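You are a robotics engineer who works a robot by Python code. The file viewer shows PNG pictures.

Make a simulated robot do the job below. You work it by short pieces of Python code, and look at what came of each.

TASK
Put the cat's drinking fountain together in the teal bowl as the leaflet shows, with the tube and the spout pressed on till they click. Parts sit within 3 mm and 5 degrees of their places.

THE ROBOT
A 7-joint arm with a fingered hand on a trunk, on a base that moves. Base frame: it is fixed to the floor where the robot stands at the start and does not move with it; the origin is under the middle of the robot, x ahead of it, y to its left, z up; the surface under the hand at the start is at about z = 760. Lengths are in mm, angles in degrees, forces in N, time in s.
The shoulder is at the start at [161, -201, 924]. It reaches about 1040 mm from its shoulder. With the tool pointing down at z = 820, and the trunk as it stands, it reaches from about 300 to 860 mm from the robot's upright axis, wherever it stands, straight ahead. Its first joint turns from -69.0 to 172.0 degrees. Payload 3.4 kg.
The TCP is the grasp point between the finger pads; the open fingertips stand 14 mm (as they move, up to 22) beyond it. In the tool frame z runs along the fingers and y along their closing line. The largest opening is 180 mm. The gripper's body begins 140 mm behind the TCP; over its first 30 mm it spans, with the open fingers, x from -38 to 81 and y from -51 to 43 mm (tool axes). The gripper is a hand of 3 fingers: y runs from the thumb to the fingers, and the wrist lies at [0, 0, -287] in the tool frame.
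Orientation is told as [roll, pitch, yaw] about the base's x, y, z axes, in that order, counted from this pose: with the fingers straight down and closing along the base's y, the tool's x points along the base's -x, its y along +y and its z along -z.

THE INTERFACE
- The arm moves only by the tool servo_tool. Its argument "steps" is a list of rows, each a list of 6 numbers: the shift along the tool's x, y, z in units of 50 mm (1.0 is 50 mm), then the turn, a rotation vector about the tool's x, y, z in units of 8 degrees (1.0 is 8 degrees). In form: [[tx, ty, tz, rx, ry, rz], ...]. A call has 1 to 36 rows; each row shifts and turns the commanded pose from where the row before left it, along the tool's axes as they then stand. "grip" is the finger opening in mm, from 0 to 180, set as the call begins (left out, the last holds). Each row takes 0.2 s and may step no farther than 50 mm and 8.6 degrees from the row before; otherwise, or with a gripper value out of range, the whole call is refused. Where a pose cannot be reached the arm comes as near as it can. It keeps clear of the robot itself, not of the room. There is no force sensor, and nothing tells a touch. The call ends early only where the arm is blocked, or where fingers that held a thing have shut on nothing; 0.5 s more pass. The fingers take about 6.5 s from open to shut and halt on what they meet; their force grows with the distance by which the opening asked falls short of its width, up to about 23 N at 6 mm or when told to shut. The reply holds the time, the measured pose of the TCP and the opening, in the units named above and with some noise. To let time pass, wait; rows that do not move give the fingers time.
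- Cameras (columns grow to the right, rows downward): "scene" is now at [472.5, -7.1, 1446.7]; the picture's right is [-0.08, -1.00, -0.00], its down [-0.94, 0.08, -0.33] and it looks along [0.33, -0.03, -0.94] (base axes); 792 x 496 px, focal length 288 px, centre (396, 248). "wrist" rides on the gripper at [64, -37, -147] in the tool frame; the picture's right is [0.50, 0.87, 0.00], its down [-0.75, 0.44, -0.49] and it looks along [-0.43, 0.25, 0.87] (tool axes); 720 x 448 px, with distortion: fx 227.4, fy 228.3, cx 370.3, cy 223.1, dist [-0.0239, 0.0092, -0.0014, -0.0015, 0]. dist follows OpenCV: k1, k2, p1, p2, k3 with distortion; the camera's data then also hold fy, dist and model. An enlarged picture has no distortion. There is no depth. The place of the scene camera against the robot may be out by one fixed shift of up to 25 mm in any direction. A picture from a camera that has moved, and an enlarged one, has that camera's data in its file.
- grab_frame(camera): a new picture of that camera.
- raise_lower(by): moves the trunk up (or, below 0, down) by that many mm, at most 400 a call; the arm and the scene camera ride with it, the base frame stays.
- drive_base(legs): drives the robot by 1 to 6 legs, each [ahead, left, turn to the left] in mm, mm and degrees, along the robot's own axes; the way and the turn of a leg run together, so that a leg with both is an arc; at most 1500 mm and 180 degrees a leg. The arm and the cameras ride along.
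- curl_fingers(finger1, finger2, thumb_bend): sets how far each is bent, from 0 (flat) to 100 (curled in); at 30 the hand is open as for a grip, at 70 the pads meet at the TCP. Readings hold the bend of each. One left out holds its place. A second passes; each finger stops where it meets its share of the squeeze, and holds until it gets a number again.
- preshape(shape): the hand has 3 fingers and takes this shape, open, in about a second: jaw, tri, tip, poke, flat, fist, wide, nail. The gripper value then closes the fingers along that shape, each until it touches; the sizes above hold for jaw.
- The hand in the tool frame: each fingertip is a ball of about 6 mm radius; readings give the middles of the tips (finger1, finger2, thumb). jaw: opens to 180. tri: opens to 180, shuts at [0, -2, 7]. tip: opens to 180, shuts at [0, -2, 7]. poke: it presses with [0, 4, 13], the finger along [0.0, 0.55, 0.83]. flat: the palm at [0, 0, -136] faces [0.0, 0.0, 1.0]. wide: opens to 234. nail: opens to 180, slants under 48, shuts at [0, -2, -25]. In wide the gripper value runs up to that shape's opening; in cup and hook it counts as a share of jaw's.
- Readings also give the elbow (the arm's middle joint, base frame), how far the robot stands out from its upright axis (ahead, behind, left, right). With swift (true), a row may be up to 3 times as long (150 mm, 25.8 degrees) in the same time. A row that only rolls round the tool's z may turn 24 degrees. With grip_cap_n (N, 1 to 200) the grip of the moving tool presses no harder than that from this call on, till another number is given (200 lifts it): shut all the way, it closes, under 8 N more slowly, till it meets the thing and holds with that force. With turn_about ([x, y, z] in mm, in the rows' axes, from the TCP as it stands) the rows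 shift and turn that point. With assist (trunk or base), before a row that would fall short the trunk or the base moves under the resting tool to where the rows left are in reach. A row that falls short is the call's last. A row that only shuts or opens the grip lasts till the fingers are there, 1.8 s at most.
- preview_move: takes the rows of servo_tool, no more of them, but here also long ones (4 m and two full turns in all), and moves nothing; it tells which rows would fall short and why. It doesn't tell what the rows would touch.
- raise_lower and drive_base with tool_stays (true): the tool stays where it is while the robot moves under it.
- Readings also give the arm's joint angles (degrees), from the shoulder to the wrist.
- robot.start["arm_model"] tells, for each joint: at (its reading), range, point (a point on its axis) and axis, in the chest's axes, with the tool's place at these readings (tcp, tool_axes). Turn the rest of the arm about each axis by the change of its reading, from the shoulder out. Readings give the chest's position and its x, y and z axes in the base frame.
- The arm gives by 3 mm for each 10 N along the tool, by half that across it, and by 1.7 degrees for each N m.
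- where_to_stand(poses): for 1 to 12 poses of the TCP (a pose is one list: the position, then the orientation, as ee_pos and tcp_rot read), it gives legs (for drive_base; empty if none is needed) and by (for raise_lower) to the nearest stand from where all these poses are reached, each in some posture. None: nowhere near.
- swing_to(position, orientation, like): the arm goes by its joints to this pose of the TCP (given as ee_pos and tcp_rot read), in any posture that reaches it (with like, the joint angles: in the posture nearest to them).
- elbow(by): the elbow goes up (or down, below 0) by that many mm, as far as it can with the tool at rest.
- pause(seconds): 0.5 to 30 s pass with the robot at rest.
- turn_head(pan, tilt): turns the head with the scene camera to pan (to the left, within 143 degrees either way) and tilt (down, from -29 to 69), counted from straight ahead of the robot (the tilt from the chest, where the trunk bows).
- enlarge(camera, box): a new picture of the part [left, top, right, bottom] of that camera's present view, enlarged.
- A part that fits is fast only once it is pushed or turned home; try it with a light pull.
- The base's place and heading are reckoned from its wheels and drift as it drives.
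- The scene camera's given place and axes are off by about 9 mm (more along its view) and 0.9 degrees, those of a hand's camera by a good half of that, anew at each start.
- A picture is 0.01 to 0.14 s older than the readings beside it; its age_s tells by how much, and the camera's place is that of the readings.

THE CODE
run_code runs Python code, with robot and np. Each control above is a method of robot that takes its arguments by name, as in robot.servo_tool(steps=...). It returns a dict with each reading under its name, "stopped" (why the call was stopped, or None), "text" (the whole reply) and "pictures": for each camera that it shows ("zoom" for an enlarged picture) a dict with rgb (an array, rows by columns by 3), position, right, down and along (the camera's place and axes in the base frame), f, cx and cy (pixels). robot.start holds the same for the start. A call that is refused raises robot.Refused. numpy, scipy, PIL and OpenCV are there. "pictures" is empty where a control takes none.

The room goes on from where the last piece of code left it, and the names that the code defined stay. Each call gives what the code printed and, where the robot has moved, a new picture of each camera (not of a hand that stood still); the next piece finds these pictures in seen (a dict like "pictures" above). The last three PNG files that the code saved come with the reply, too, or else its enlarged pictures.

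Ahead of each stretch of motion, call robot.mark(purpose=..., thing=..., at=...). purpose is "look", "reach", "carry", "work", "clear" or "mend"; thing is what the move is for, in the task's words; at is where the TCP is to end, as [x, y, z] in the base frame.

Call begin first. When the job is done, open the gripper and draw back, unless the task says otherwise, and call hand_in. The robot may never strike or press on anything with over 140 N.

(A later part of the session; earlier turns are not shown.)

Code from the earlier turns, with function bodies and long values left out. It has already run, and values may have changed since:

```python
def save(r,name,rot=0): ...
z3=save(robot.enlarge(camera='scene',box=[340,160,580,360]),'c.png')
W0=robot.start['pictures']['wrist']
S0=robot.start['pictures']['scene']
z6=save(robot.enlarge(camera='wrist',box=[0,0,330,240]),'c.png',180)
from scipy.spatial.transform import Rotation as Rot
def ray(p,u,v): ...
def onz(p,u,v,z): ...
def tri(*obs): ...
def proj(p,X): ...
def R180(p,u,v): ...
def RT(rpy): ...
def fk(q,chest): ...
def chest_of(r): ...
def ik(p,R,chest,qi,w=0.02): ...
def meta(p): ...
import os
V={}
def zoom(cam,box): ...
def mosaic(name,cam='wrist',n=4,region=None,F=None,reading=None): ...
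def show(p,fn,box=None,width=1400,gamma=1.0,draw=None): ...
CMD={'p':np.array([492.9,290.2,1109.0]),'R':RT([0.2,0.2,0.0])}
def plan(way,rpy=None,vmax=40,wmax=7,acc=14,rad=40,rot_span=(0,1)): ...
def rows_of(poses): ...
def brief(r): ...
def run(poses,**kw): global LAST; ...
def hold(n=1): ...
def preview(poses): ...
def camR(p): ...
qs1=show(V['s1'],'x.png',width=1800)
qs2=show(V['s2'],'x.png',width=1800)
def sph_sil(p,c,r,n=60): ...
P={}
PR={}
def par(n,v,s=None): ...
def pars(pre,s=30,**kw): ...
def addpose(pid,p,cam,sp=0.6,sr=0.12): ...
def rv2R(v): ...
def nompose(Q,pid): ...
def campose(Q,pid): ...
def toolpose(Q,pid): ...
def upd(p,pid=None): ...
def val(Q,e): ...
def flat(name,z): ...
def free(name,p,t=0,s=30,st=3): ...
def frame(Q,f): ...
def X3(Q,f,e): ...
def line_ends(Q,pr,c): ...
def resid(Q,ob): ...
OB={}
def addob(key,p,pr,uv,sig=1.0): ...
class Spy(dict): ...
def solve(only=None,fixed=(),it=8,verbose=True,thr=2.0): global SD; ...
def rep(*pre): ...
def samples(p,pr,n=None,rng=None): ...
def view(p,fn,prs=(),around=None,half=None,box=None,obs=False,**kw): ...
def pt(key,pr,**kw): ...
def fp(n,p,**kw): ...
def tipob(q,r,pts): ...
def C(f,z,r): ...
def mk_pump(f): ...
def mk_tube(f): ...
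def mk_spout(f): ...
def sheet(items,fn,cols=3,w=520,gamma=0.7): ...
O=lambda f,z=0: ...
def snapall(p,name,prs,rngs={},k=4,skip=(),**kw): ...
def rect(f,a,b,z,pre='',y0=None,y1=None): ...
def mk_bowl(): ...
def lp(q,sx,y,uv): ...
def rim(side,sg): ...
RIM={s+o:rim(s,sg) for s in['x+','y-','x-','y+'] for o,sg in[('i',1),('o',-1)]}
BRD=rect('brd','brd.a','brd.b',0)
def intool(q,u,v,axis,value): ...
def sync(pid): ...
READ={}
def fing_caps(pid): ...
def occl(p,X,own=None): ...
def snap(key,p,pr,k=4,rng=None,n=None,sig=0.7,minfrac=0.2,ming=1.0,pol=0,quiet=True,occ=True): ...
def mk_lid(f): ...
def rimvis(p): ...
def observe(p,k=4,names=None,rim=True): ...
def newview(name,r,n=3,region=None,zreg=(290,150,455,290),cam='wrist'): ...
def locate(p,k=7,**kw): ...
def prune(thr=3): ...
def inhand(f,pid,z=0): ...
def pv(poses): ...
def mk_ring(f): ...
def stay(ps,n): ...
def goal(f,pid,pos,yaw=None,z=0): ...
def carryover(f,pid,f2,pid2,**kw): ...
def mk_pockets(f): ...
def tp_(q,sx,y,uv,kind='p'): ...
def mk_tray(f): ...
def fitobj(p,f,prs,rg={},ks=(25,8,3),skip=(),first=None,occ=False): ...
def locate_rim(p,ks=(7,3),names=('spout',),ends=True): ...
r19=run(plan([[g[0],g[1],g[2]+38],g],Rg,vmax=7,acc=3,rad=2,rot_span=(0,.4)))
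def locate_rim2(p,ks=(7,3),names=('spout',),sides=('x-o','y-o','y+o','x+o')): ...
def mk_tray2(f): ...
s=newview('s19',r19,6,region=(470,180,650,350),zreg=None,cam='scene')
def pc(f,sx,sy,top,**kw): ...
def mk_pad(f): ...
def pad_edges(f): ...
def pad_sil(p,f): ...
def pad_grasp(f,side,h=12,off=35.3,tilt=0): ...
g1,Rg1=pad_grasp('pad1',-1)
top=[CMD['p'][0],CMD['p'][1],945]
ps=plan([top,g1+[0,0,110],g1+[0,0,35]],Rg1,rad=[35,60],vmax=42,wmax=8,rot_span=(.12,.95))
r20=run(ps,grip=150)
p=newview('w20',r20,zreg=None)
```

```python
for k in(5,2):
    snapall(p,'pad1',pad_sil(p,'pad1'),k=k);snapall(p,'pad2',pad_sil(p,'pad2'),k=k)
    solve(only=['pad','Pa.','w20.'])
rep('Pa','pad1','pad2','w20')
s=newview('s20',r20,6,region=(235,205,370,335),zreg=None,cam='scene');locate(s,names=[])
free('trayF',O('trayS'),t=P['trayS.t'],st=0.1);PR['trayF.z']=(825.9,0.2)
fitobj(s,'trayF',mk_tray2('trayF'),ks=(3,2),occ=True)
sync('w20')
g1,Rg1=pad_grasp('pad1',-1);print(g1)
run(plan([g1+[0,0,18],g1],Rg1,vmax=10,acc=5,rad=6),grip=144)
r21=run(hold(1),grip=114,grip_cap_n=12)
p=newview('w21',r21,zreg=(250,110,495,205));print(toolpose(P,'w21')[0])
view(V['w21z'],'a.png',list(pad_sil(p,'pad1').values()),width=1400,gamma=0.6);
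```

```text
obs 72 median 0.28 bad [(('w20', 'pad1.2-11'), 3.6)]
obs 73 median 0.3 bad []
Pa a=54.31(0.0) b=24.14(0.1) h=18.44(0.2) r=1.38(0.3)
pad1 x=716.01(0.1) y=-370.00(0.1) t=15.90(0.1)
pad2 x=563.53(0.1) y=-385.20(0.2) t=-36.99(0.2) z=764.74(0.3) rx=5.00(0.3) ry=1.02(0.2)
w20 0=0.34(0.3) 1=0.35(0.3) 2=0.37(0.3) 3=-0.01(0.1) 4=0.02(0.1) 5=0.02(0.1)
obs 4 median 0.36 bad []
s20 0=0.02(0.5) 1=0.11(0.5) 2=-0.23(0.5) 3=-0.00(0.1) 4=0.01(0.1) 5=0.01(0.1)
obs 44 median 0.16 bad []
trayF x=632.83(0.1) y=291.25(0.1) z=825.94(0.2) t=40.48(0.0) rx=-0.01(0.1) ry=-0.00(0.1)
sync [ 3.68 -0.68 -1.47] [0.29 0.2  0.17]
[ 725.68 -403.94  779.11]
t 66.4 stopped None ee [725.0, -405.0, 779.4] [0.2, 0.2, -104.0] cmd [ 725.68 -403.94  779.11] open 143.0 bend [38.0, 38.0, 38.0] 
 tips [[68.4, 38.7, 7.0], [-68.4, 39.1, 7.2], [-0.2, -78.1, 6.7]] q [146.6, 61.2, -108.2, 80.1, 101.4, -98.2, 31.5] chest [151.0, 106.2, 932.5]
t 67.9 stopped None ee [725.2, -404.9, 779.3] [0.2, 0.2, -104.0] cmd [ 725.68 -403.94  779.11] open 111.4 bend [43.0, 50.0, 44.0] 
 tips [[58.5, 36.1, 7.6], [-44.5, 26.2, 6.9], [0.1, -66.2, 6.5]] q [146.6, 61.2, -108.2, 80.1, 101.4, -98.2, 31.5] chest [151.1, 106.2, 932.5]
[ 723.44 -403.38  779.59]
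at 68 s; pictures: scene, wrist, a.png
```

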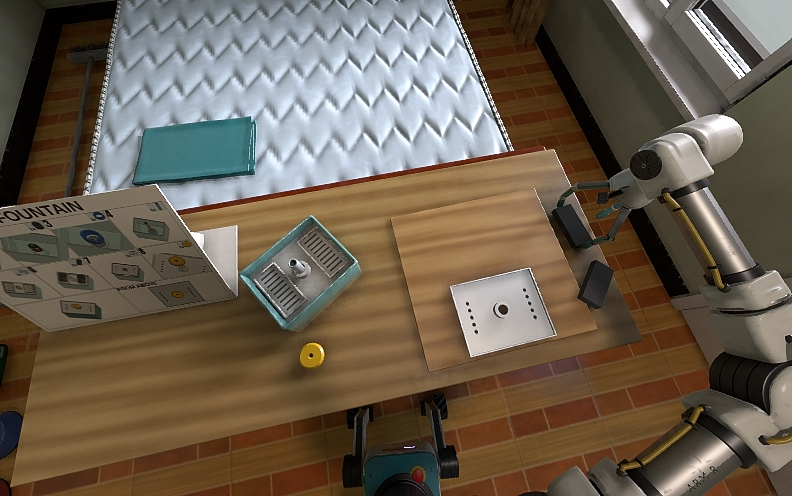

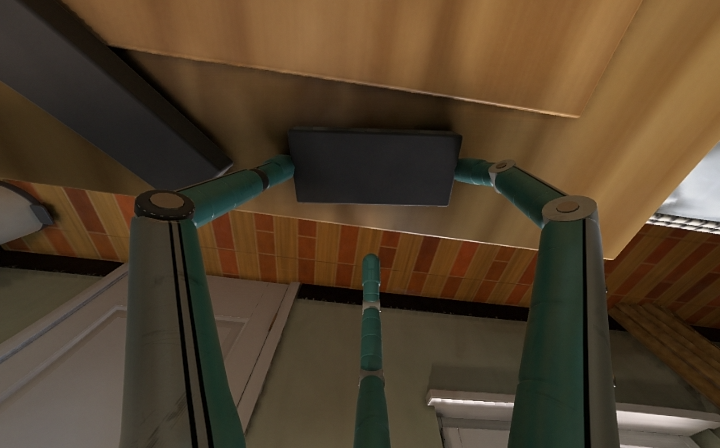

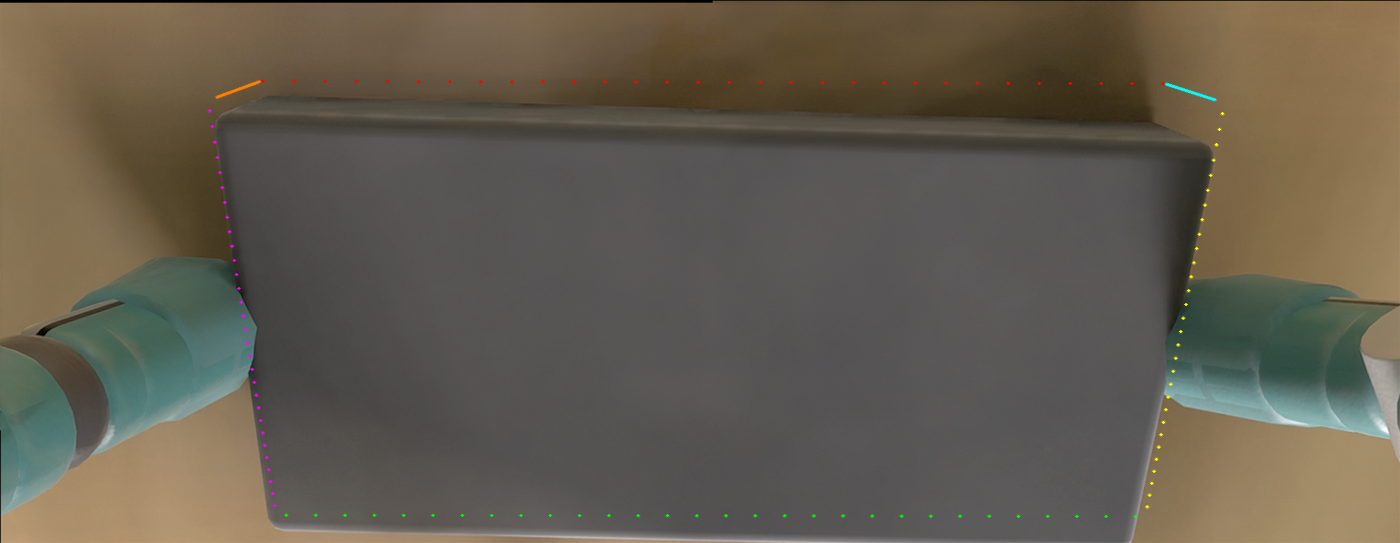

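```python
robot.mark(purpose='carry',thing='first filter pad',at=list(X3(P,'trayF',(0,-92,26))))
r22=run(plan([CMD['p']+[0,0,35]],vmax=14,acc=7))
p=newview('w22',r22,zreg=None);print(toolpose(P,'w22')[0])
free('pad1H',O('pad1')+[0.5,-3,35],t=14.5,st=5)
def fitpad(p,f,ks=(10,4,2)):
    for k in ks:
        snapall(p,f,{n:v for n,v in pad_sil(p,f).items() if n[0]!='2'},k=k);solve(only=[f+'.'],verbose=k==ks[-1])
    rep(f);inhand(f,p['pid'],12)
fitpad(p,'pad1H')
view(p,'a.png',list(pad_sil(p,'pad1H').values()),around=O('pad1H',10),half=65,width=1200,gamma=0.6);
```

```text
t 69.5 stopped None ee [725.5, -405.2, 813.5] [0.2, 0.2, -104.0] cmd [ 725.68 -403.94  814.11] open 114.8 bend [42.0, 47.0, 44.0] 
 tips [[58.5, 36.1, 7.6], [-50.4, 29.1, 7.8], [0.1, -66.2, 6.5]] q [148.3, 59.5, -106.3, 77.2, 101.9, -101.9, 30.7] chest [151.1, 106.2, 932.5]
[ 725.49 -404.81  814.18]
obs 4 median 0.36 bad []
pad1H x=717.91(0.1) y=-373.00(0.1) z=794.63(0.2) t=15.49(0.2) rx=1.09(0.9) ry=0.83(0.8)
pad1H in hand [ 28.84 -14.79   7.66] axis [-0.59  1.2 ]
at 70 s; pictures: scene, wrist, a.png
```

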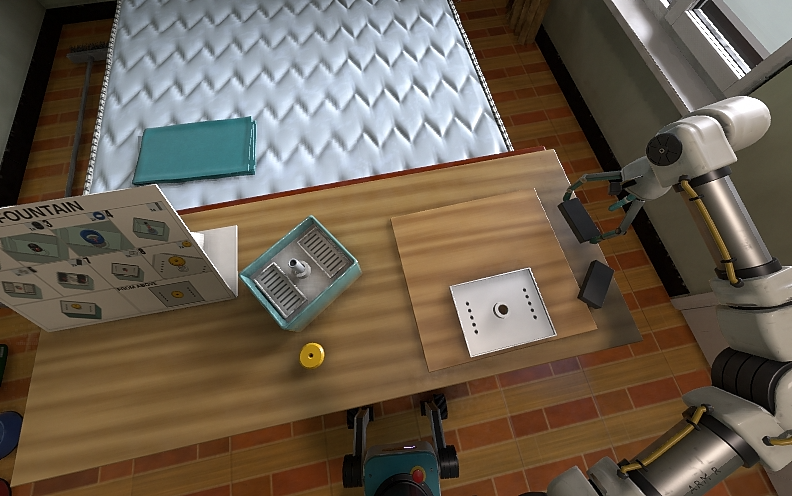

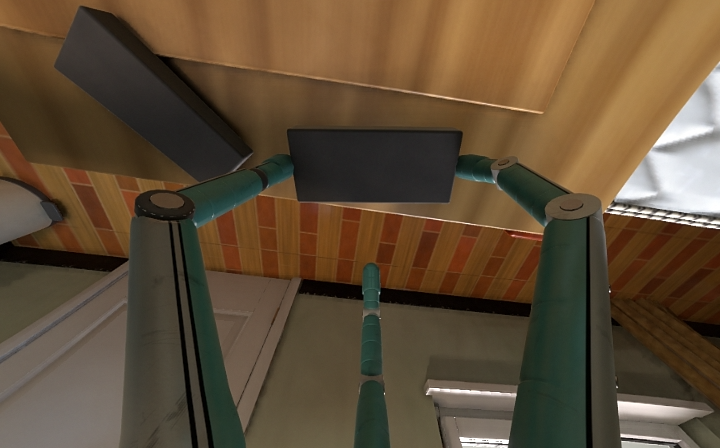

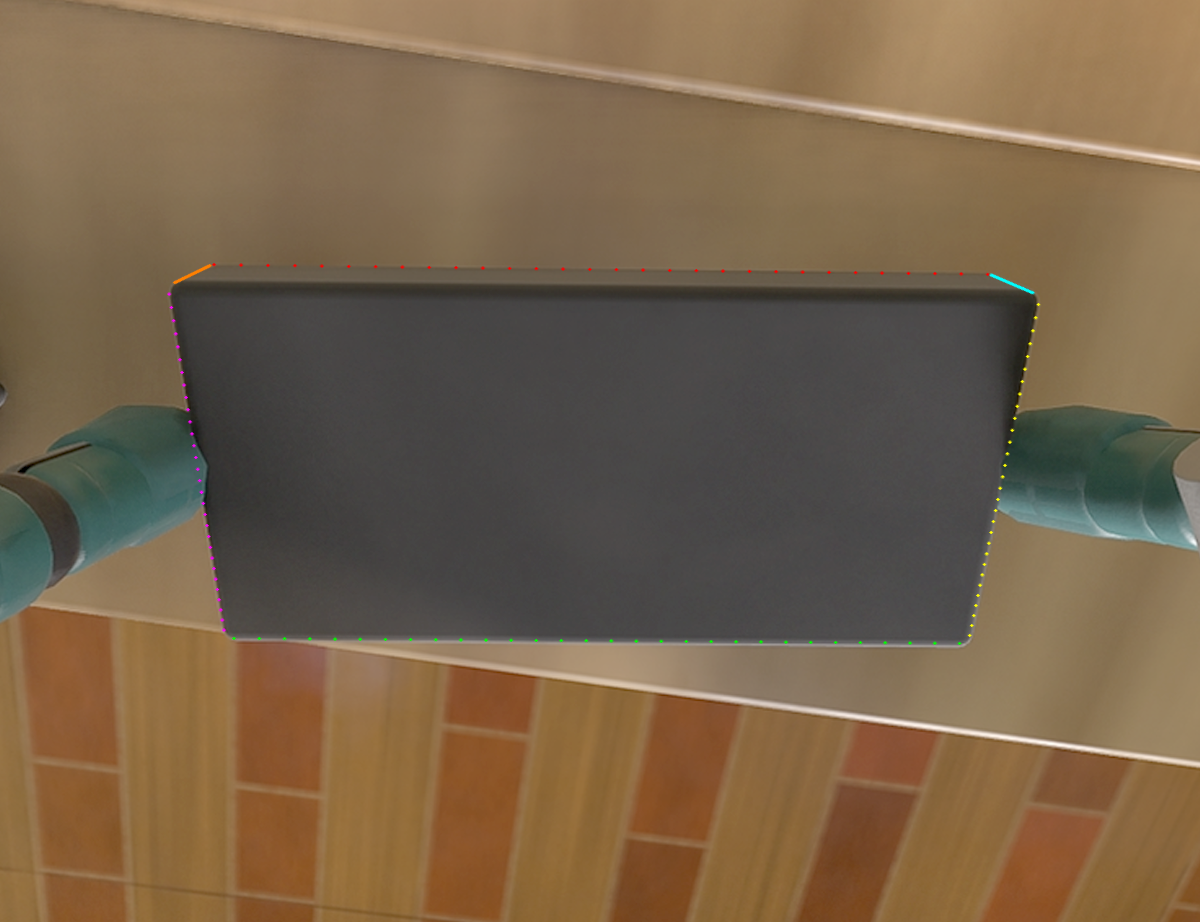

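```python
sync('w22')
g,Rg=goal('pad1H','w22',X3(P,'trayF',(0,-60,36)),yaw=P['trayF.t']);print(g)
Rg=RT([0,0,-104+25])
ps=plan([[CMD['p'][0],CMD['p'][1],920],[g[0],g[1],920],g],Rg,rad=[90,32],vmax=40,acc=10,rot_span=(0.1,0.85))
assert pv(ps)
robot.mark(purpose='carry',thing='first filter pad',at=list(g-[0,0,30]))
r23=run(ps)
p=newview('w23',r23,zreg=(255,105,490,240));locate_rim2(p,sides=('x-o','x+o','y+o','y-o'));print(toolpose(P,'w23')[0])
carryover('pad1H','w22','pad1I','w23');fitpad(V['w23z'],'pad1I',ks=(14,5,3))
view(p,'a.png',list(pad_sil(p,'pad1I').values())+[v for k,v in mk_pockets('trayF').items() if 'o' in k]+[C('trayF','T.hh','T.ro'),mk_tube('tubeS')['to']]+[RIM[k] for k in('x-o','x+o','y-o')],box=(600,0,1600,900),width=1400,gamma=0.8);
```

```text
sync [-0.2  -0.86  0.07] [ 0.23 -0.19  0.21]
[691.67 220.22 882.21]
t 74.6 stopped None ee [693.0, 219.7, 879.9] [0.0, -0.2, -79.3] cmd [691.67 220.22 882.21] open 107.4 bend [43.0, 52.0, 45.0] 
 tips [[56.6, 36.4, 6.9], [-41.0, 24.3, 7.0], [0.3, -64.9, 6.8]] q [149.7, 4.1, -94.2, 76.8, 120.2, -95.5, 62.1] chest [149.2, 110.5, 932.6]
obs 2 median 0.24 bad []
obs 2 median 0.31 bad []
w23 0=-0.48(0.4) 1=-0.09(0.4) 2=0.09(0.5) 3=-0.01(0.1) 4=0.08(0.1) 5=0.02(0.1)
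[692.69 220.24 879.19]
obs 4 median 0.55 bad [(('w23', 'pad1I.0-11'), 2.4)]
pad1I x=673.71(0.0) y=245.10(0.1) z=860.05(0.1) t=39.36(0.1) rx=-1.25(0.5) ry=1.53(0.4)
pad1I in hand [ 28.17 -13.65   7.14] axis [0.78 1.47]
at 75 s; pictures: scene, wrist, a.png
```

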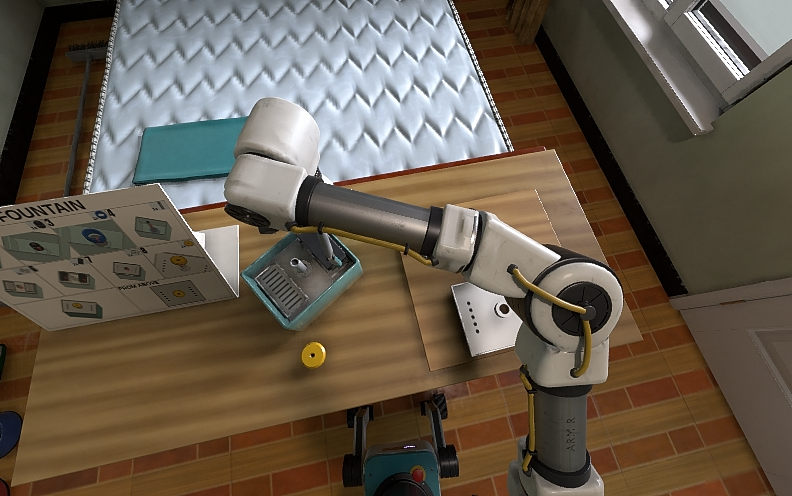

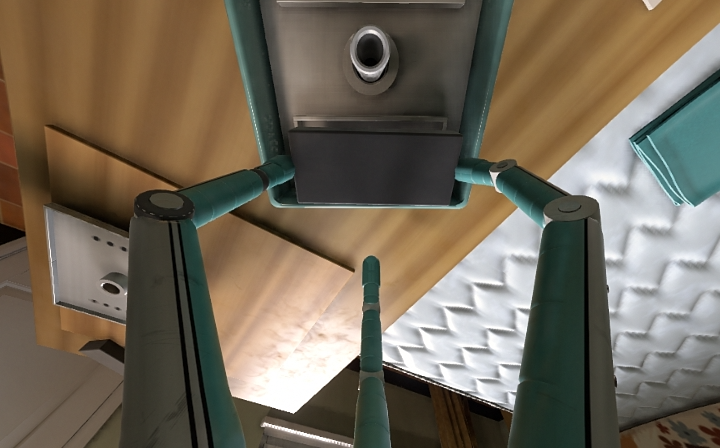

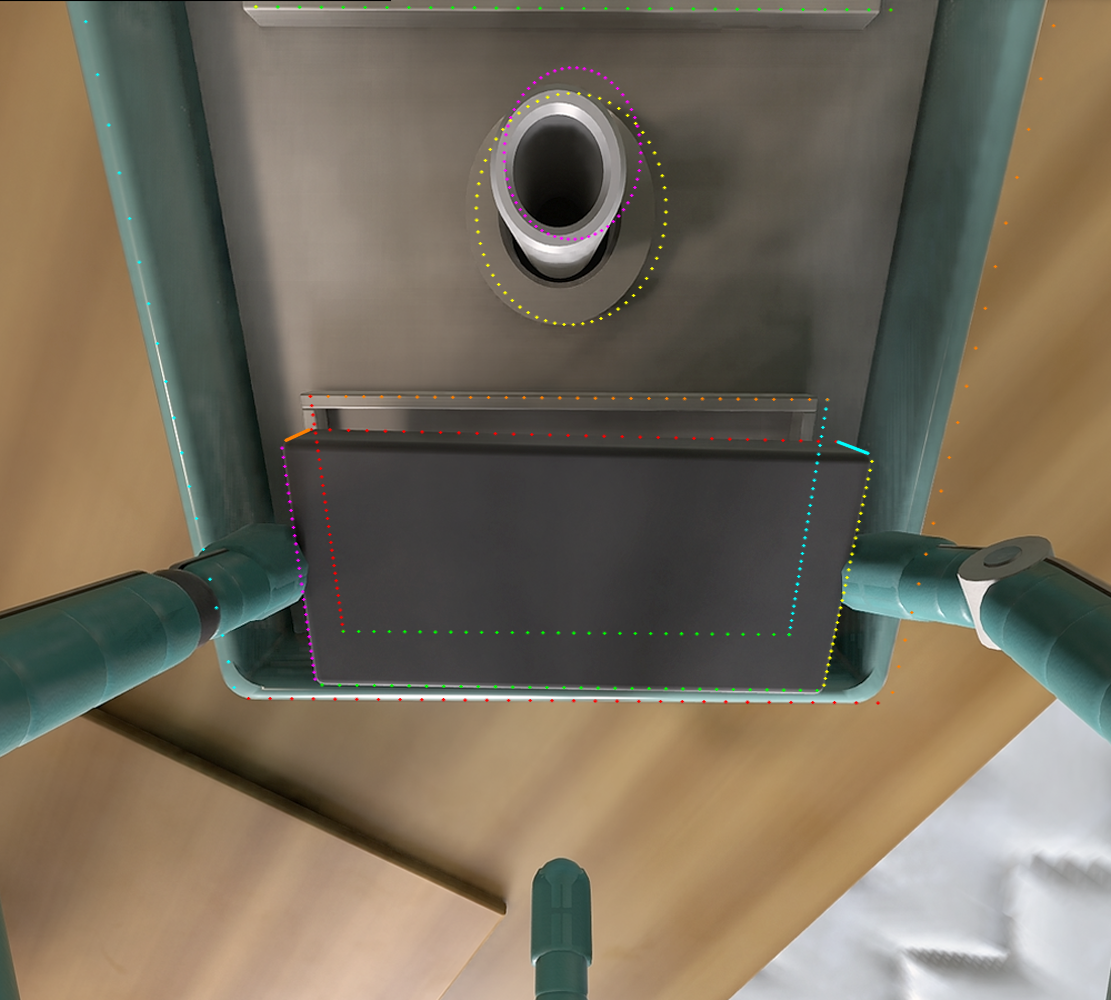

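```python
for i in range(3): PR[f'w23.{i}']=(0,1.2)
locate_rim2(p,ks=(16,4,2),names=(),sides=('x-o','x+o','y-o'))
observe(p,4,names=['lid'],rim=False)
for k in list(OB):
    if k[1].startswith(('pad1I','pad1H','trayG','trayH','trayI','trayS','trayF','tubeG','tubeH','tubeI','tubeJ','tubeK','ringH','ringS','ring3','pump2','pump3')): OB.pop(k)
solve();rep('wrist','w23','w20','bowl','B','lid')
free('trayF',O('trayF'),t=P['trayF.t'],st=0.1);PR['trayF.z']=(825.9,0.2)
TP={'ho':C('trayF','T.hh','T.ro'),'a':mk_pockets('trayF')['p-oy-'],'b':mk_pockets('trayF')['poy-'],'x+':mk_tray('trayF')['ox+'],'x-':mk_tray('trayF')['ox-']}
fitobj(p,'trayF',TP,{'ho':(80,280),'x+':(.35,.62),'x-':(.38,.65)},ks=(5,2))
free('tubeT',[632,291,800.3],st=2);PR['tubeT.z']=(800.3,.3)
fitobj(p,'tubeT',{k:mk_tube('tubeT')[k] for k in['to','ti']},ks=(14,4,2));print(O('tubeT',94))
carryover('pad1H','w22','pad1I','w23');fitpad(V['w23z'],'pad1I',ks=(14,5,3))
def rel(f,g,z=0):
    o,R=frame(P,g);o2,R2=frame(P,f);print(f,'in',g,R.T@(o2+R2[:,2]*z-o),Rot.from_matrix(R.T@R2).as_euler('xyz',degrees=True))
rel('pad1I','trayF');rel('trayF','bowl');rel('tubeT','bowl',94)
view(V['w23z'],'a.png',list(pad_sil(p,'pad1I').values())+[v for k,v in mk_pockets('trayF').items() if 'o' in k]+[RIM[k] for k in('x-o','x+o','y-o')],width=1500,gamma=0.7);
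```

```text
obs 7 median 0.61 bad [(('w23', 'pad1I.0-11'), 2.5), (('w23', 'rim.x+o'), 15.0)]
obs 6 median 0.37 bad [(('w23', 'pad1I.0-11'), 2.4)]
obs 6 median 0.38 bad [(('w23', 'pad1I.0-11'), 2.4)]
w23 0=-0.57(0.3) 1=-0.12(0.3) 2=0.08(0.1) 3=-0.00(0.1) 4=0.05(0.1) 5=0.03(0.1)
obs 709 median 0.27 bad [(('w2', 'ledge-B.ly'), 2.4), (('w2', 'ledge-B.bi'), 2.4), (('w1', 'bowl.lb'), 2.6), (('w23', 'lid.oy-'), 5.4), (('w23', 'lid.ox-'), 8.6), (('w23', 'lid.hi'), 2.9)]
wrist 0=-1.15(0.2) 1=-0.73(0.3) 2=-0.06(0.6) 3=0.34(0.0) 4=-0.01(0.0) 5=-0.09(0.0)
w23 0=-1.35(0.4) 1=-0.53(0.5) 2=-0.84(0.7) 3=-0.08(0.1) 4=-0.20(0.1) 5=0.10(0.0)
w20 0=-0.02(0.5) 1=0.02(0.5) 2=0.30(0.3) 3=-0.03(0.1) 4=0.04(0.1) 5=0.01(0.1)
bowl x=631.13(0.4) y=292.07(0.3) t=40.47(0.0)
B a=79.15(0.1) b=99.00(30.0) ai=73.67(0.1) bi=93.82(0.1) h=99.83(0.2) sro=28.99(0.1) sri=20.66(0.1) sh=13.05(0.4) lh=65.05(0.2) ly=84.43(0.1) lx=49.62(0.2) rw=3.22(0.1) fl=7.58(0.2) srt=22.25(0.1)
lid x=519.28(0.4) y=-147.59(0.3) t=8.79(0.0)
obs 1 median 0.1 bad []
trayF x=632.33(22.8) y=291.85(19.5) z=825.90(0.2) t=40.53(0.2) rx=-0.00(0.1) ry=-0.00(0.1)
obs 2 median 0.01 bad []
tubeT x=630.71(2.8) y=289.63(2.7) z=800.30(0.3) t=-0.00(30.0) rx=0.01(1.7) ry=-0.03(1.7)
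[630.66 289.61 894.3 ]
obs 4 median 0.56 bad [(('w23', 'pad1I.0-11'), 2.5)]
pad1I x=673.61(0.1) y=244.56(0.1) z=859.50(0.1) t=39.40(0.1) rx=-1.31(0.5) ry=1.23(0.4)
pad1I in hand [ 28.24 -13.71   6.94] axis [0.78 1.44]
pad1I in trayF [  0.64 -62.77  33.6 ] [-0.24  1.78 -1.14]
trayF in bowl [ 0.76 -0.94 65.52] [-0.    0.    0.06]
tubeT in bowl [ -1.95  -1.56 133.92] [  0.01  -0.03 -40.47]
at 75 s; pictures: a.png
```

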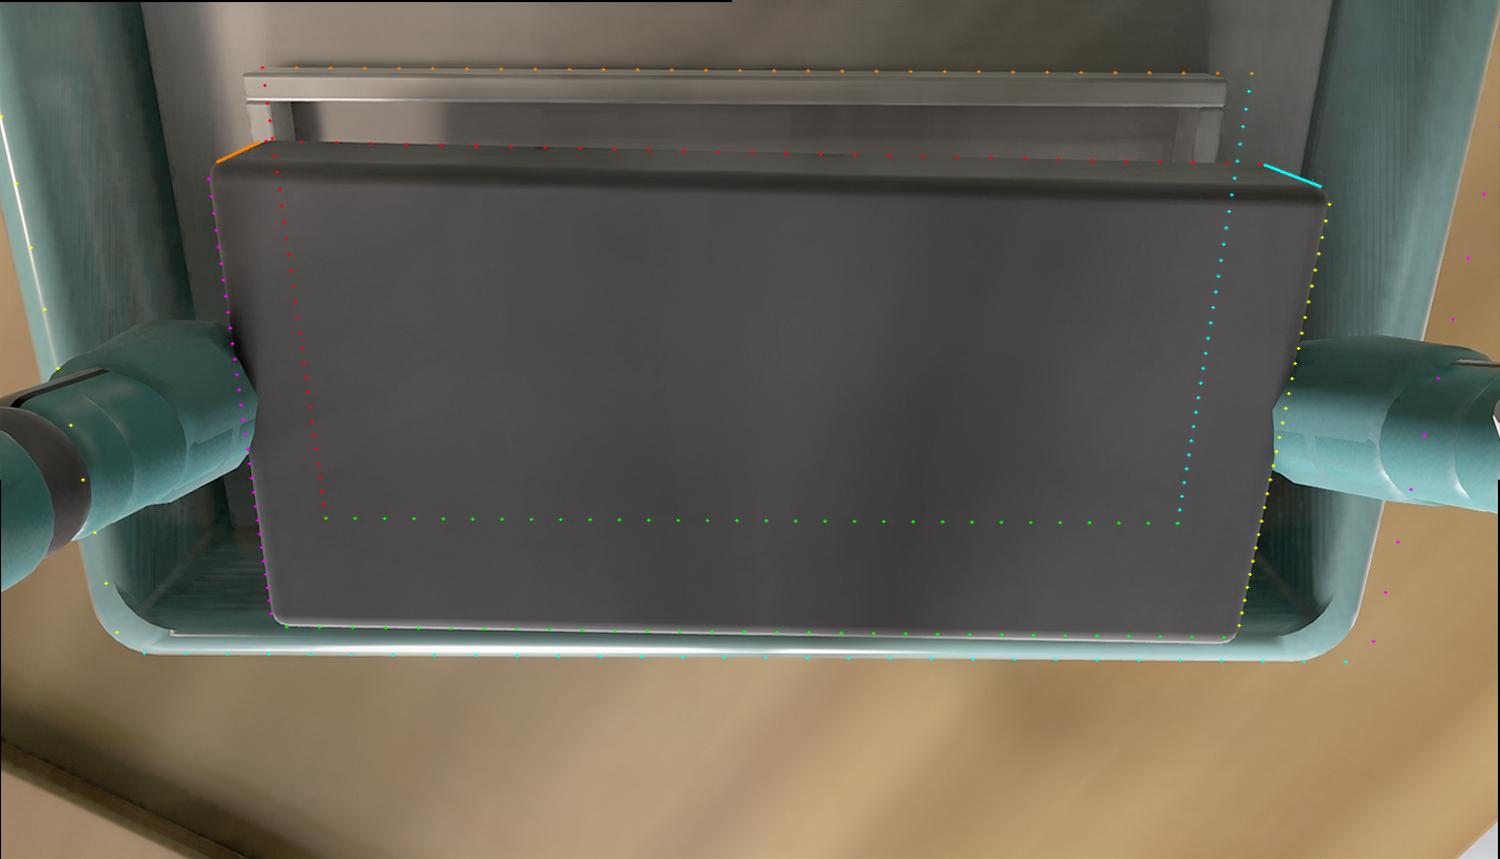

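```python
q=view(V['w23z'],'dat/x.png',width=1500);os.remove('dat/x.png')
def drop(pid,*pre):
    for k in list(OB):
        if k[0]==pid and k[1].startswith(pre or ''): OB.pop(k)
drop('w23')
addob('rim.x-o',q,RIM['x-o'],[(0,203),(44,375),(81,545)],2);addob('rim.x+o',q,RIM['x+o'],[(1499,20),(1425,342),(1366,575)],2);snap('rim.y-o',p,RIM['y-o'],k=3)
solve(only=['w23.'])
locate_rim2(p,ks=(3,2),names=(),sides=('x-o','x+o','y-o'))
observe(p,4,names=['lid'],rim=False);drop('w23','lid.o','lid.hi')
solve();rep('wrist','w23','w20','bowl');print([k[1] for k in OB if k[0]=='w23'])
addob('trayF.c1',q,('p','trayF',('-T.px','-T.py0','T.ph')),(245,75),2);addob('trayF.c2',q,('p','trayF',('T.px','-T.py0','T.ph')),(1226,80),2)
solve(only=['trayF.'])
fitobj(p,'trayF',TP,{'ho':(80,280),'x+':(.35,.62),'x-':(.38,.65)},ks=(3,2))
fitobj(p,'tubeT',{k:mk_tube('tubeT')[k] for k in['to','ti']},ks=(16,4,2));print(O('tubeT',94))
carryover('pad1H','w22','pad1I','w23');fitpad(V['w23z'],'pad1I',ks=(14,5,3))
sil=pad_sil(p,'pad1I');addob('pad1I.0-11',q,sil['0-11'],[(300,627),(750,635),(1210,642)],1);solve(only=['pad1I.'])
rel('pad1I','trayF');rel('trayF','bowl');rel('tubeT','bowl',94)
view(V['w23z'],'a.png',list(pad_sil(p,'pad1I').values())+[v for k,v in mk_pockets('trayF').items() if 'o' in k]+[RIM[k] for k in('x-o','x+o','y-o')],width=1300,gamma=0.7);
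```

```text
obs 3 median 0.88 bad []
obs 3 median 0.43 bad []
obs 3 median 0.33 bad []
w23 0=1.02(0.4) 1=1.16(0.4) 2=0.11(0.2) 3=0.02(0.1) 4=-0.03(0.1) 5=-0.00(0.1)
obs 706 median 0.27 bad [(('w2', 'ledge-B.ly'), 2.4), (('w2', 'ledge-B.bi'), 2.4), (('w1', 'bowl.lb'), 2.6)]
wrist 0=-1.07(0.2) 1=-0.78(0.3) 2=-0.30(0.6) 3=0.34(0.0) 4=-0.02(0.0) 5=-0.09(0.0)
w23 0=0.80(0.4) 1=1.23(0.4) 2=0.13(0.2) 3=-0.04(0.0) 4=-0.05(0.1) 5=0.03(0.0)
w20 0=-0.09(0.5) 1=-0.06(0.5) 2=0.29(0.3) 3=-0.04(0.1) 4=0.05(0.1) 5=0.00(0.1)
bowl x=630.91(0.4) y=292.05(0.3) t=40.48(0.0)
['rim.x-o', 'rim.x+o', 'rim.y-o', 'lid.dot2', 'lid.dot-2', 'lid.dot3', 'lid.dot-3', 'lid.dot4', 'lid.dot-4', 'lid.ho']
obs 2 median 0.01 bad []
obs 6 median 0.37 bad []
trayF x=632.68(0.1) y=291.44(0.1) z=826.03(0.1) t=40.50(0.1) rx=-0.01(0.1) ry=0.02(0.1)
obs 2 median 0.68 bad []
tubeT x=634.44(2.8) y=289.61(2.8) z=800.29(0.3) t=0.00(30.0) rx=-1.27(1.7) ry=-1.26(1.7)
[632.38 291.69 894.25]
obs 4 median 0.59 bad [(('w23', 'pad1I.0-11'), 2.5)]
pad1I x=675.23(0.0) y=246.56(0.1) z=860.57(0.1) t=39.34(0.1) rx=-1.25(0.5) ry=1.36(0.4)
pad1I in hand [ 28.4  -13.74   6.74] axis [0.77 1.42]
obs 4 median 0.39 bad [(('w23', 'pad1I.0-11'), 3.8)]
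pad1I in trayF [  3.18 -61.75  34.5 ] [-0.26  1.85 -1.15]
trayF in bowl [ 0.96 -1.62 65.46] [0.01 0.02 0.02]
tubeT in bowl [  0.89  -1.23 133.67] [ -1.27  -1.26 -40.47]
at 75 s; pictures: a.png
```

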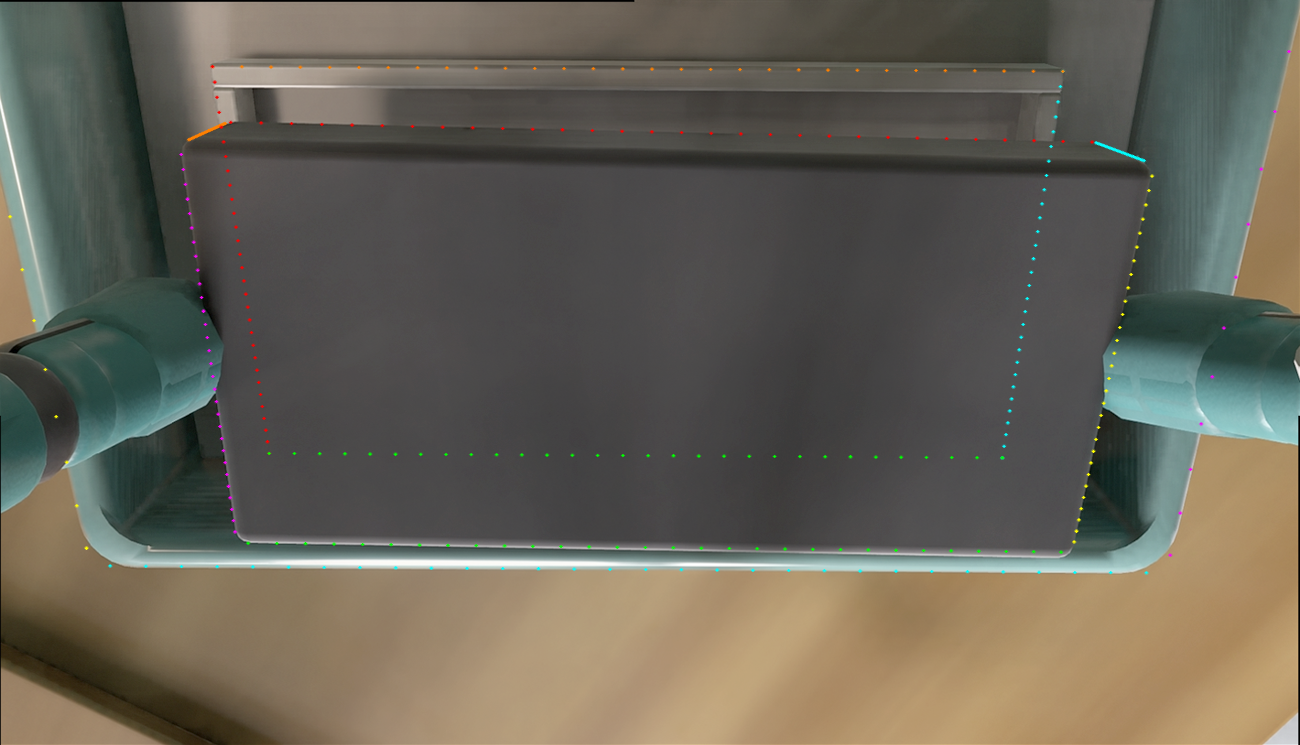

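```python
z=V['w23z']
def corners(z,f,fn='a.png',half=11):
    return sheet([(z,pad_sil(z,f),X3(P,f,(sx*48,sy*21,14)),half) for sy in(1,-1) for sx in(-1,1)],fn,cols=2,w=700,gamma=0.5)
qs=corners(z,'pad1I')
```

```text
at 75 s; pictures: a.png
```

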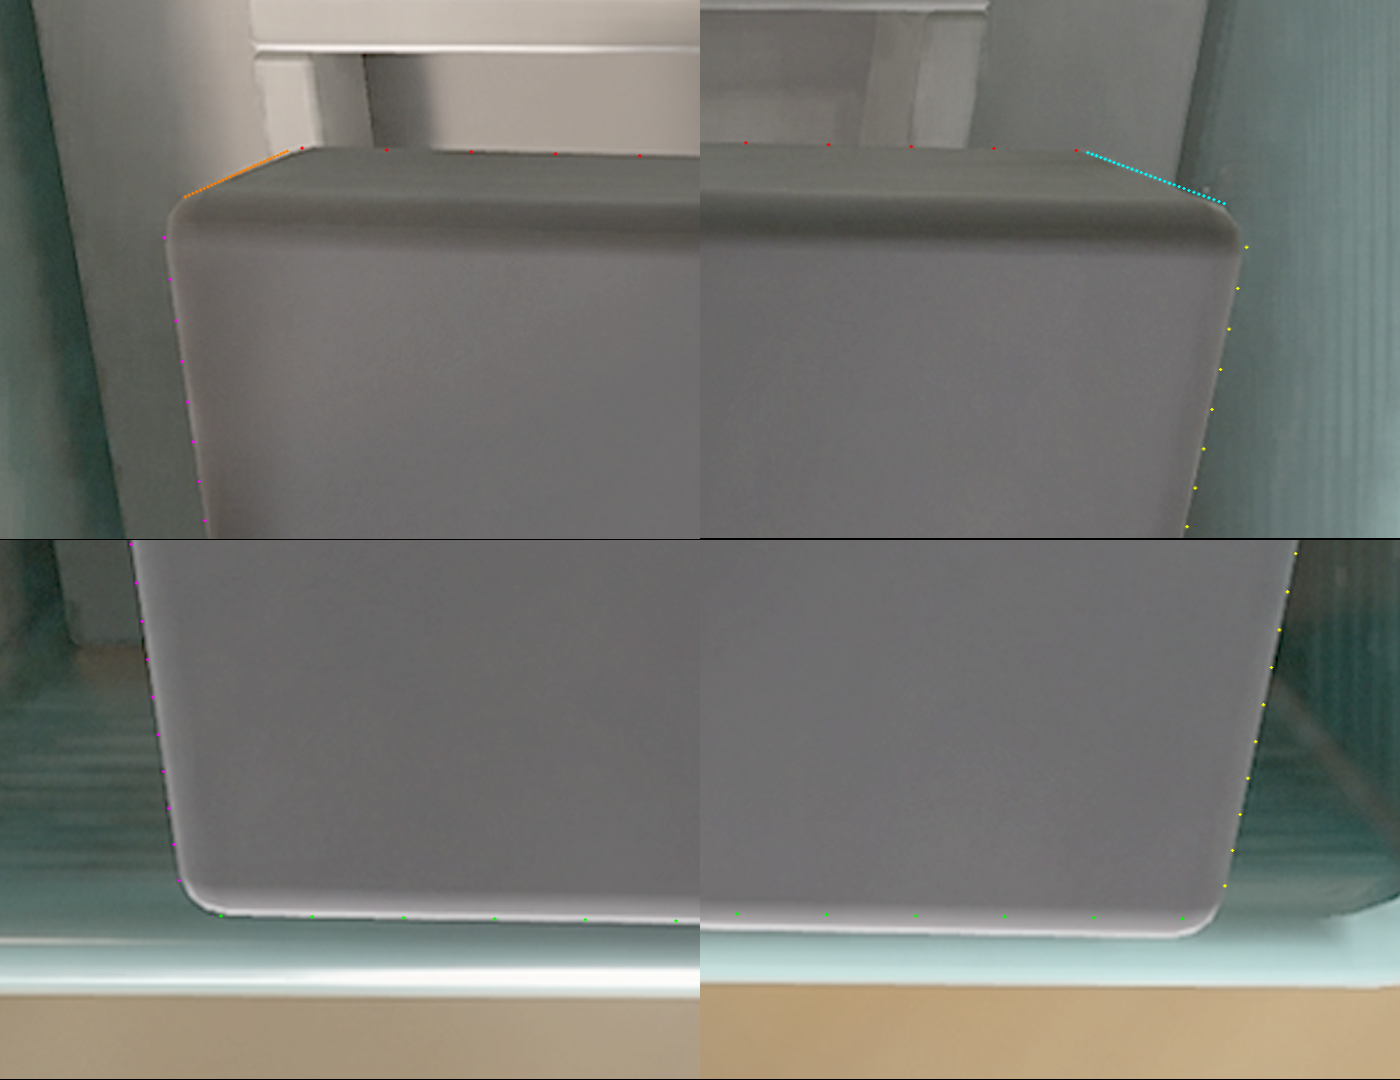

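```python
sil=pad_sil(z,'pad1I');drop('w23','pad1I.0-11')
addob('pad1I.fa',qs[2],sil['0-11'],[(230,917),(680,925)],2);addob('pad1I.fb',qs[3],sil['0-11'],[(740,930),(1170,938)],2)
snapall(z,'pad1I',{k:v for k,v in sil.items() if k[0]=='2'},k=3,occ=False)
solve(only=['pad1I.']);rep('pad1I');rel('pad1I','trayF');inhand('pad1I','w23',12)
print(intool(qs[0],316,60,2,45))
for n,qq,uv in[('wall out',qs[0],(254,58)),('wall in top',qs[0],(314,57)),('wall in top',qs[1],(927,14)),('y in',qs[0],(500,53))]:
    o,R=frame(P,'trayF');print(n,R.T@(onz(upd(qq),*uv,826+12.5)-o))
o,R=frame(P,'trayF');print('wall in bottom',R.T@(onz(qs[0],363,57,830)-o),R.T@(onz(qs[1],877,14,830)-o))
```

```text
obs 7 median 0.93 bad [(('w23', 'pad1I.fb'), 6.3)]
pad1I x=675.27(0.0) y=246.53(0.1) z=860.69(0.1) t=39.34(0.1) rx=-1.06(0.3) ry=1.21(0.3)
pad1I in trayF [  3.2  -61.8   34.67] [-0.06  1.59 -1.16]
pad1I in hand [ 28.34 -13.75   6.62] axis [0.6  1.24]
[ 21.27 -78.74  45.  ]
wall out [-58.39 -35.25  12.45]
wall in top [-55.4  -35.19  12.45]
wall in top [ 55.37 -35.21  12.49]
y in [-46.15 -34.97  12.45]
wall in bottom [-55.4  -35.95   3.95] [ 55.33 -35.99   3.99]
at 75 s; pictures: none, as the robot has not moved
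```

```python
sync('w23')
P['pad1I.rx']*=.75;P['pad1I.ry']*=.75
g,Rg=goal('pad1I','w23',X3(P,'trayF',(0,-60,16)),yaw=P['trayF.t']);print(g)
r24=run(plan([g+[0,0,11],g],Rg,vmax=6,acc=3.5,rad=4,rot_span=(0,.6)))
def padcheck(name,r,f0,pid0,f,side,seed=None):
    global p,z
    p=newview(name,r,region=(180,0,560,240),zreg=(255,85,490,220));z=V[name+'z']
    for i in range(3): par(f'{name}.{i}',P[f'{pid0}.{i}'],1.0)
    locate_rim2(p,ks=(6,2),names=(),sides=('x-o','x+o'))
    tf='tray'+name;free(tf,O('trayF'),t=P['trayF.t'],st=0.1,s=1.0);PR[tf+'.z']=(826,0.2)
    pk=mk_pockets(tf);tr=mk_tray(tf)
    fitobj(p,tf,{'ho':tr['ho'],'x+':tr['ox+'],'x-':tr['ox-']},{'ho':(80,280),'x+':(.35,.65),'x-':(.35,.65)},ks=(6,2))
    carryover(f0,pid0,f,name);fitpad(z,f,ks=(14,5,3));rel(tf,'bowl');rel(f,tf);print(toolpose(P,name)[0])
    view(z,'a.png',list(pad_sil(z,f).values())+[v for k,v in pk.items()]+[RIM[k] for k in('x-o','x+o','y-o','y+o')],width=1400,gamma=0.6)
    return tf
tf=padcheck('w24',r24,'pad1I','w23','pad1J',-1)
```

```text
sync [ 2.63  1.27 -2.83] [-0.24  0.11 -0.31]
[690.9  220.89 860.66]
t 76.2 stopped None ee [690.5, 219.8, 859.6] [1.0, 0.3, -78.3] cmd [690.9  220.89 860.66] open 118.4 bend [42.0, 46.0, 43.0] 
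 tips [[59.2, 35.9, 7.2], [-51.5, 29.6, 8.2], [-0.3, -65.7, 7.3]] q [148.5, 5.9, -95.3, 81.6, 118.8, -91.9, 63.2] chest [148.0, 109.8, 934.9]
Traceback (most recent call last):
  File "code59", line 17, in <module>
    tf=padcheck('w24',r24,'pad1I','w23','pad1J',-1)
  File "code59", line 10, in padcheck
    locate_rim2(p,ks=(6,2),names=(),sides=('x-o','x+o'))
    ~~~~~~~~~~~^^^^^^^^^^^^^^^^^^^^^^^^^^^^^^^^^^^^^^^^^
  File "code48", line 10, in locate_rim2
    solve(only=[p['pid']+'.'])
    ~~~~~^^^^^^^^^^^^^^^^^^^^^
  File "code17", line 97, in solve
    if i>3 and np.abs(d).max()<0.01: break
               ~~~~~~~~~~~~~^^
ValueError: zero-size array to reduction operation maximum which has no identity
at 76 s; pictures: scene, wrist, 558_zoom.png, 559_zoom.png, 560_zoom.png
```

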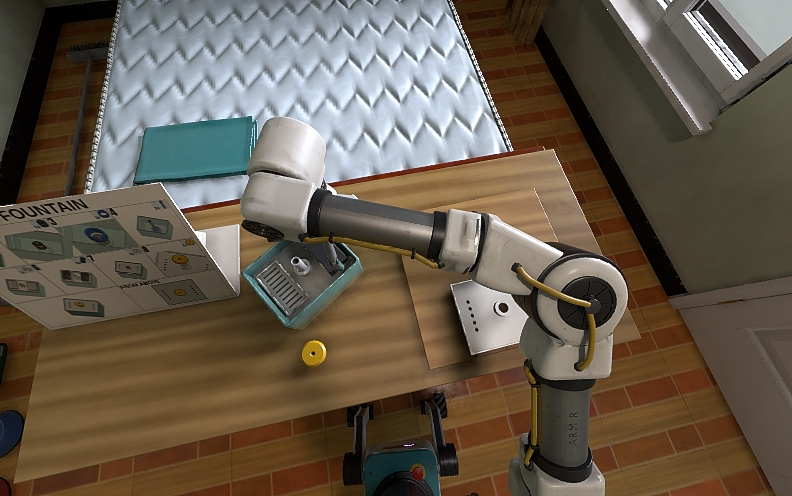

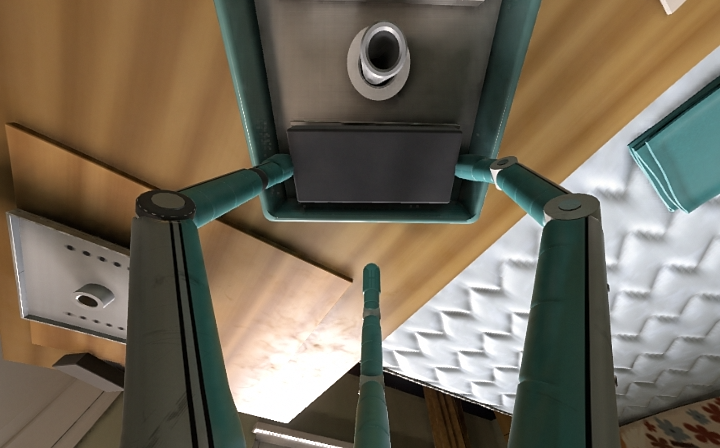

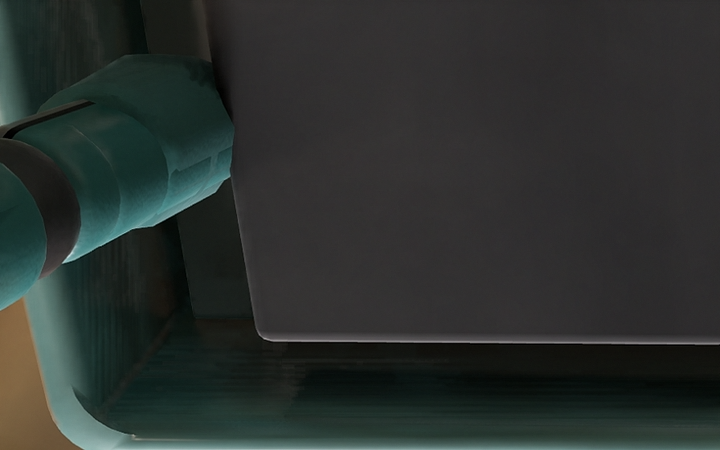

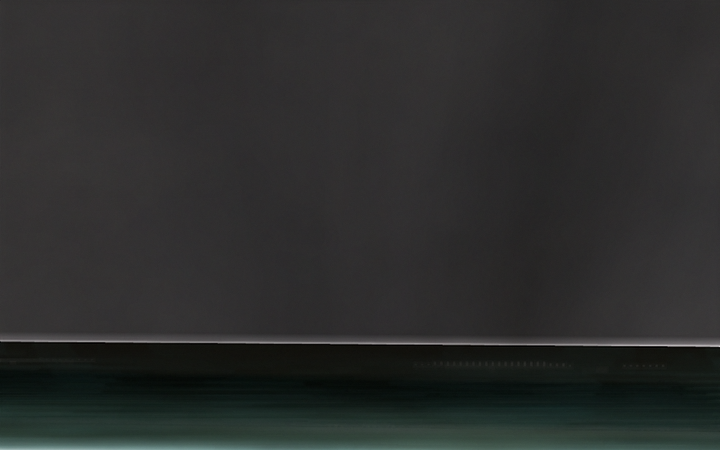

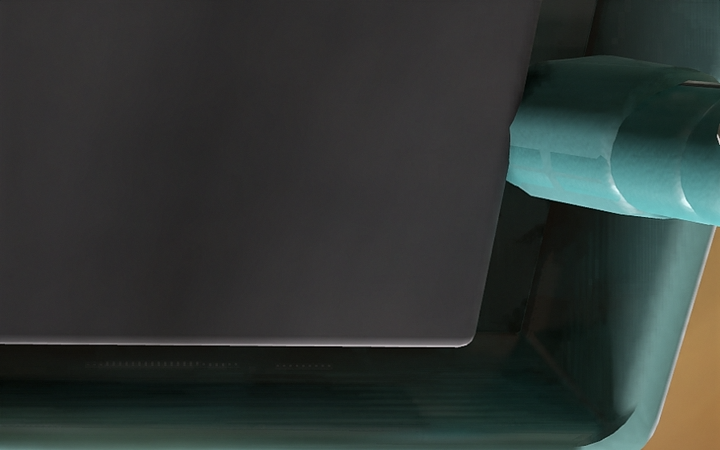

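```python
def hueview(p):
    q=dict(p);im=p['rgb'].astype(np.float32)+6
    h=np.clip((im[...,1]-im[...,0])/(im[...,1]+im[...,0]),-.1,.1)*500
    q['sq']=np.ascontiguousarray(np.repeat(h[...,None],3,2));return q
def locate_rim3(p,sides,ks=(22,3)):
    for k in ks:
        upd(p);q=hueview(p) if k>5 else p
        for s in sides: snap('rim.'+s,q,RIM[s],k=k)
        solve(only=[p['pid']+'.'])
    rep(p['pid'])
def padcheck(name,f0,pid0,f,side):
    global p,z
    p=V[name];z=V[name+'z']
    for i in range(3): par(f'{name}.{i}',0,1.0)
    locate_rim3(p,('x-o','x+o','y-o' if side<0 else 'y+o'))
    tf='tray'+name;free(tf,O('trayF'),t=P['trayF.t'],st=0.1,s=1.0);PR[tf+'.z']=(826,0.2)
    pk=mk_pockets(tf);tr=mk_tray(tf)
    fitobj(p,tf,{'ho':tr['ho'],'x+':tr['ox+'],'x-':tr['ox-']},{'ho':(80,280),'x+':(.35,.65),'x-':(.35,.65)},ks=(6,2))
    carryover(f0,pid0,f,name);fitpad(z,f,ks=(14,5,3));rel(tf,'bowl');rel(f,tf);print(toolpose(P,name)[0])
    view(z,'a.png',list(pad_sil(z,f).values())+[v for k,v in pk.items()]+[RIM[k] for k in('x-o','x+o','y-o','y+o')],width=1400,gamma=0.6)
    return tf
tf=padcheck('w24','pad1I','w23','pad1J',-1)
```

```text
obs 3 median 0.17 bad []
obs 3 median 0.61 bad []
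w24 0=-0.73(0.4) 1=-0.44(0.4) 2=1.75(0.1) 3=-0.02(0.1) 4=0.05(0.1) 5=-0.02(0.1)
obs 3 median 0.16 bad []
trayw24 x=632.87(0.1) y=291.23(0.1) z=826.14(0.1) t=40.40(0.3) rx=-0.01(0.1) ry=0.02(0.1)
obs 3 median 0.36 bad []
pad1J x=670.98(0.1) y=245.49(0.1) z=840.51(0.1) t=41.16(0.2) rx=0.41(1.0) ry=-0.43(1.1)
pad1J in hand [ 27.52 -14.1    7.47] axis [-0.04  0.45]
trayw24 in bowl [ 0.96 -1.9  65.57] [ 0.    0.02 -0.08]
pad1J in trayw24 [ -0.63 -59.53  14.37] [ 0.03 -0.61  0.76]
[690.15 221.24 860.08]
at 76 s; pictures: a.png
```

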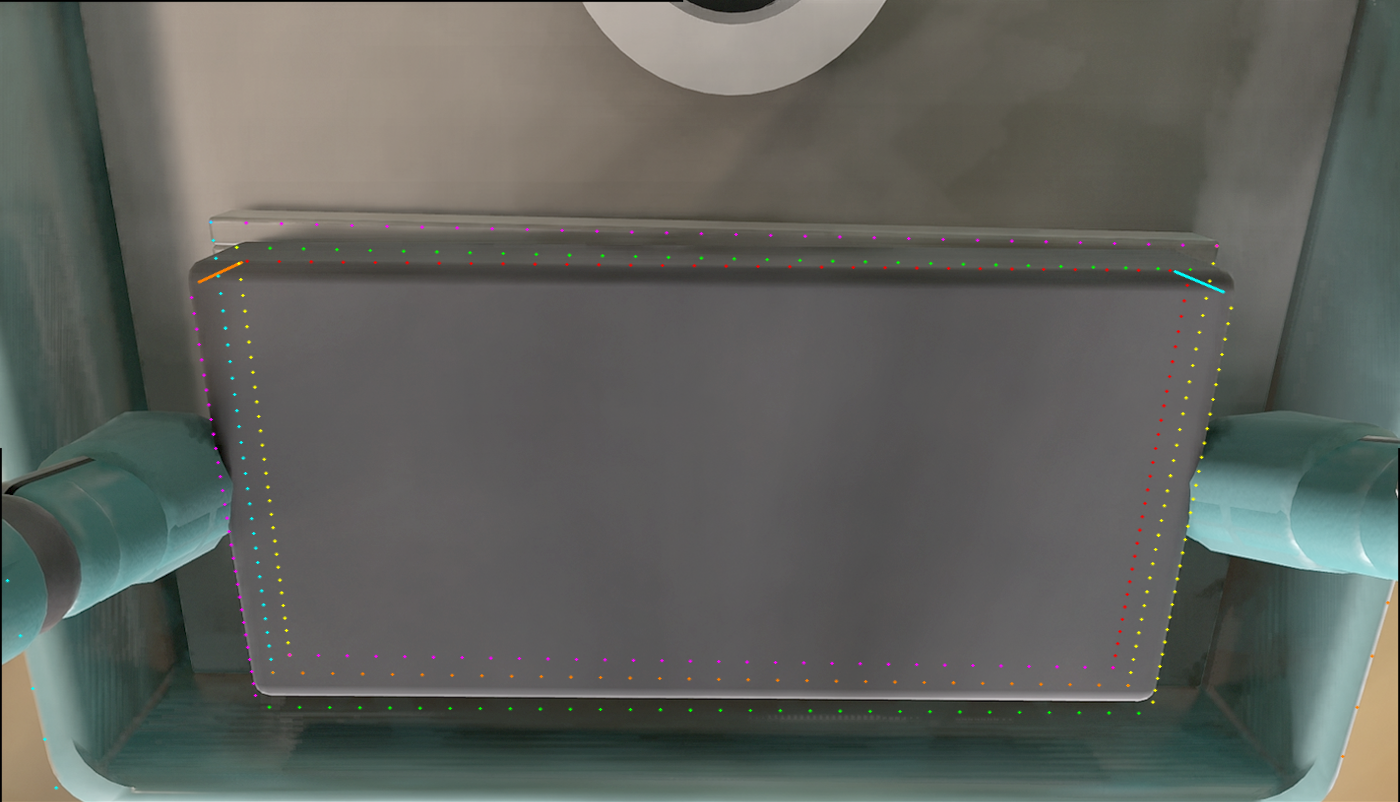

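```python
q=view(z,'dat/x.png',width=1400);os.remove('dat/x.png')
sil=pad_sil(z,'pad1J');print(sil.keys())
addob('pad1J.0-11',q,sil['0-11'],[(275,696),(700,700),(1135,702)],1);addob('pad1J.01-1',q,sil['01-1'],[(245,242),(1170,248)],1)
solve(only=['pad1J.']);fitpad(z,'pad1J',ks=(3,2));rel('pad1J',tf)
addob(tf+'.c1',q,('p',tf,('-T.px','-T.py0','T.ph')),(209,218),1);addob(tf+'.c2',q,('p',tf,('T.px','-T.py0','T.ph')),(1219,241),1);solve(only=[tf]);rel('pad1J',tf)
qs=corners(z,'pad1J')
```

```text
dict_keys(['01-1', '0-11', '111', '1-11', '211', '2-11'])
obs 4 median 0.32 bad [(('w24', 'pad1J.0-11'), 5.8)]
obs 4 median 0.4 bad []
pad1J x=669.63(0.1) y=247.12(0.1) z=840.76(0.1) t=41.12(0.1) rx=-0.61(0.5) ry=0.90(0.4)
pad1J in hand [ 29.55 -14.78   7.22] axis [0.69 1.96]
pad1J in trayw24 [ -0.6  -57.41  14.62] [0.13 1.06 0.71]
obs 5 median 0.94 bad []
pad1J in trayw24 [ -0.69 -57.7   14.64] [0.12 1.03 0.68]
at 76 s; pictures: a.png
```

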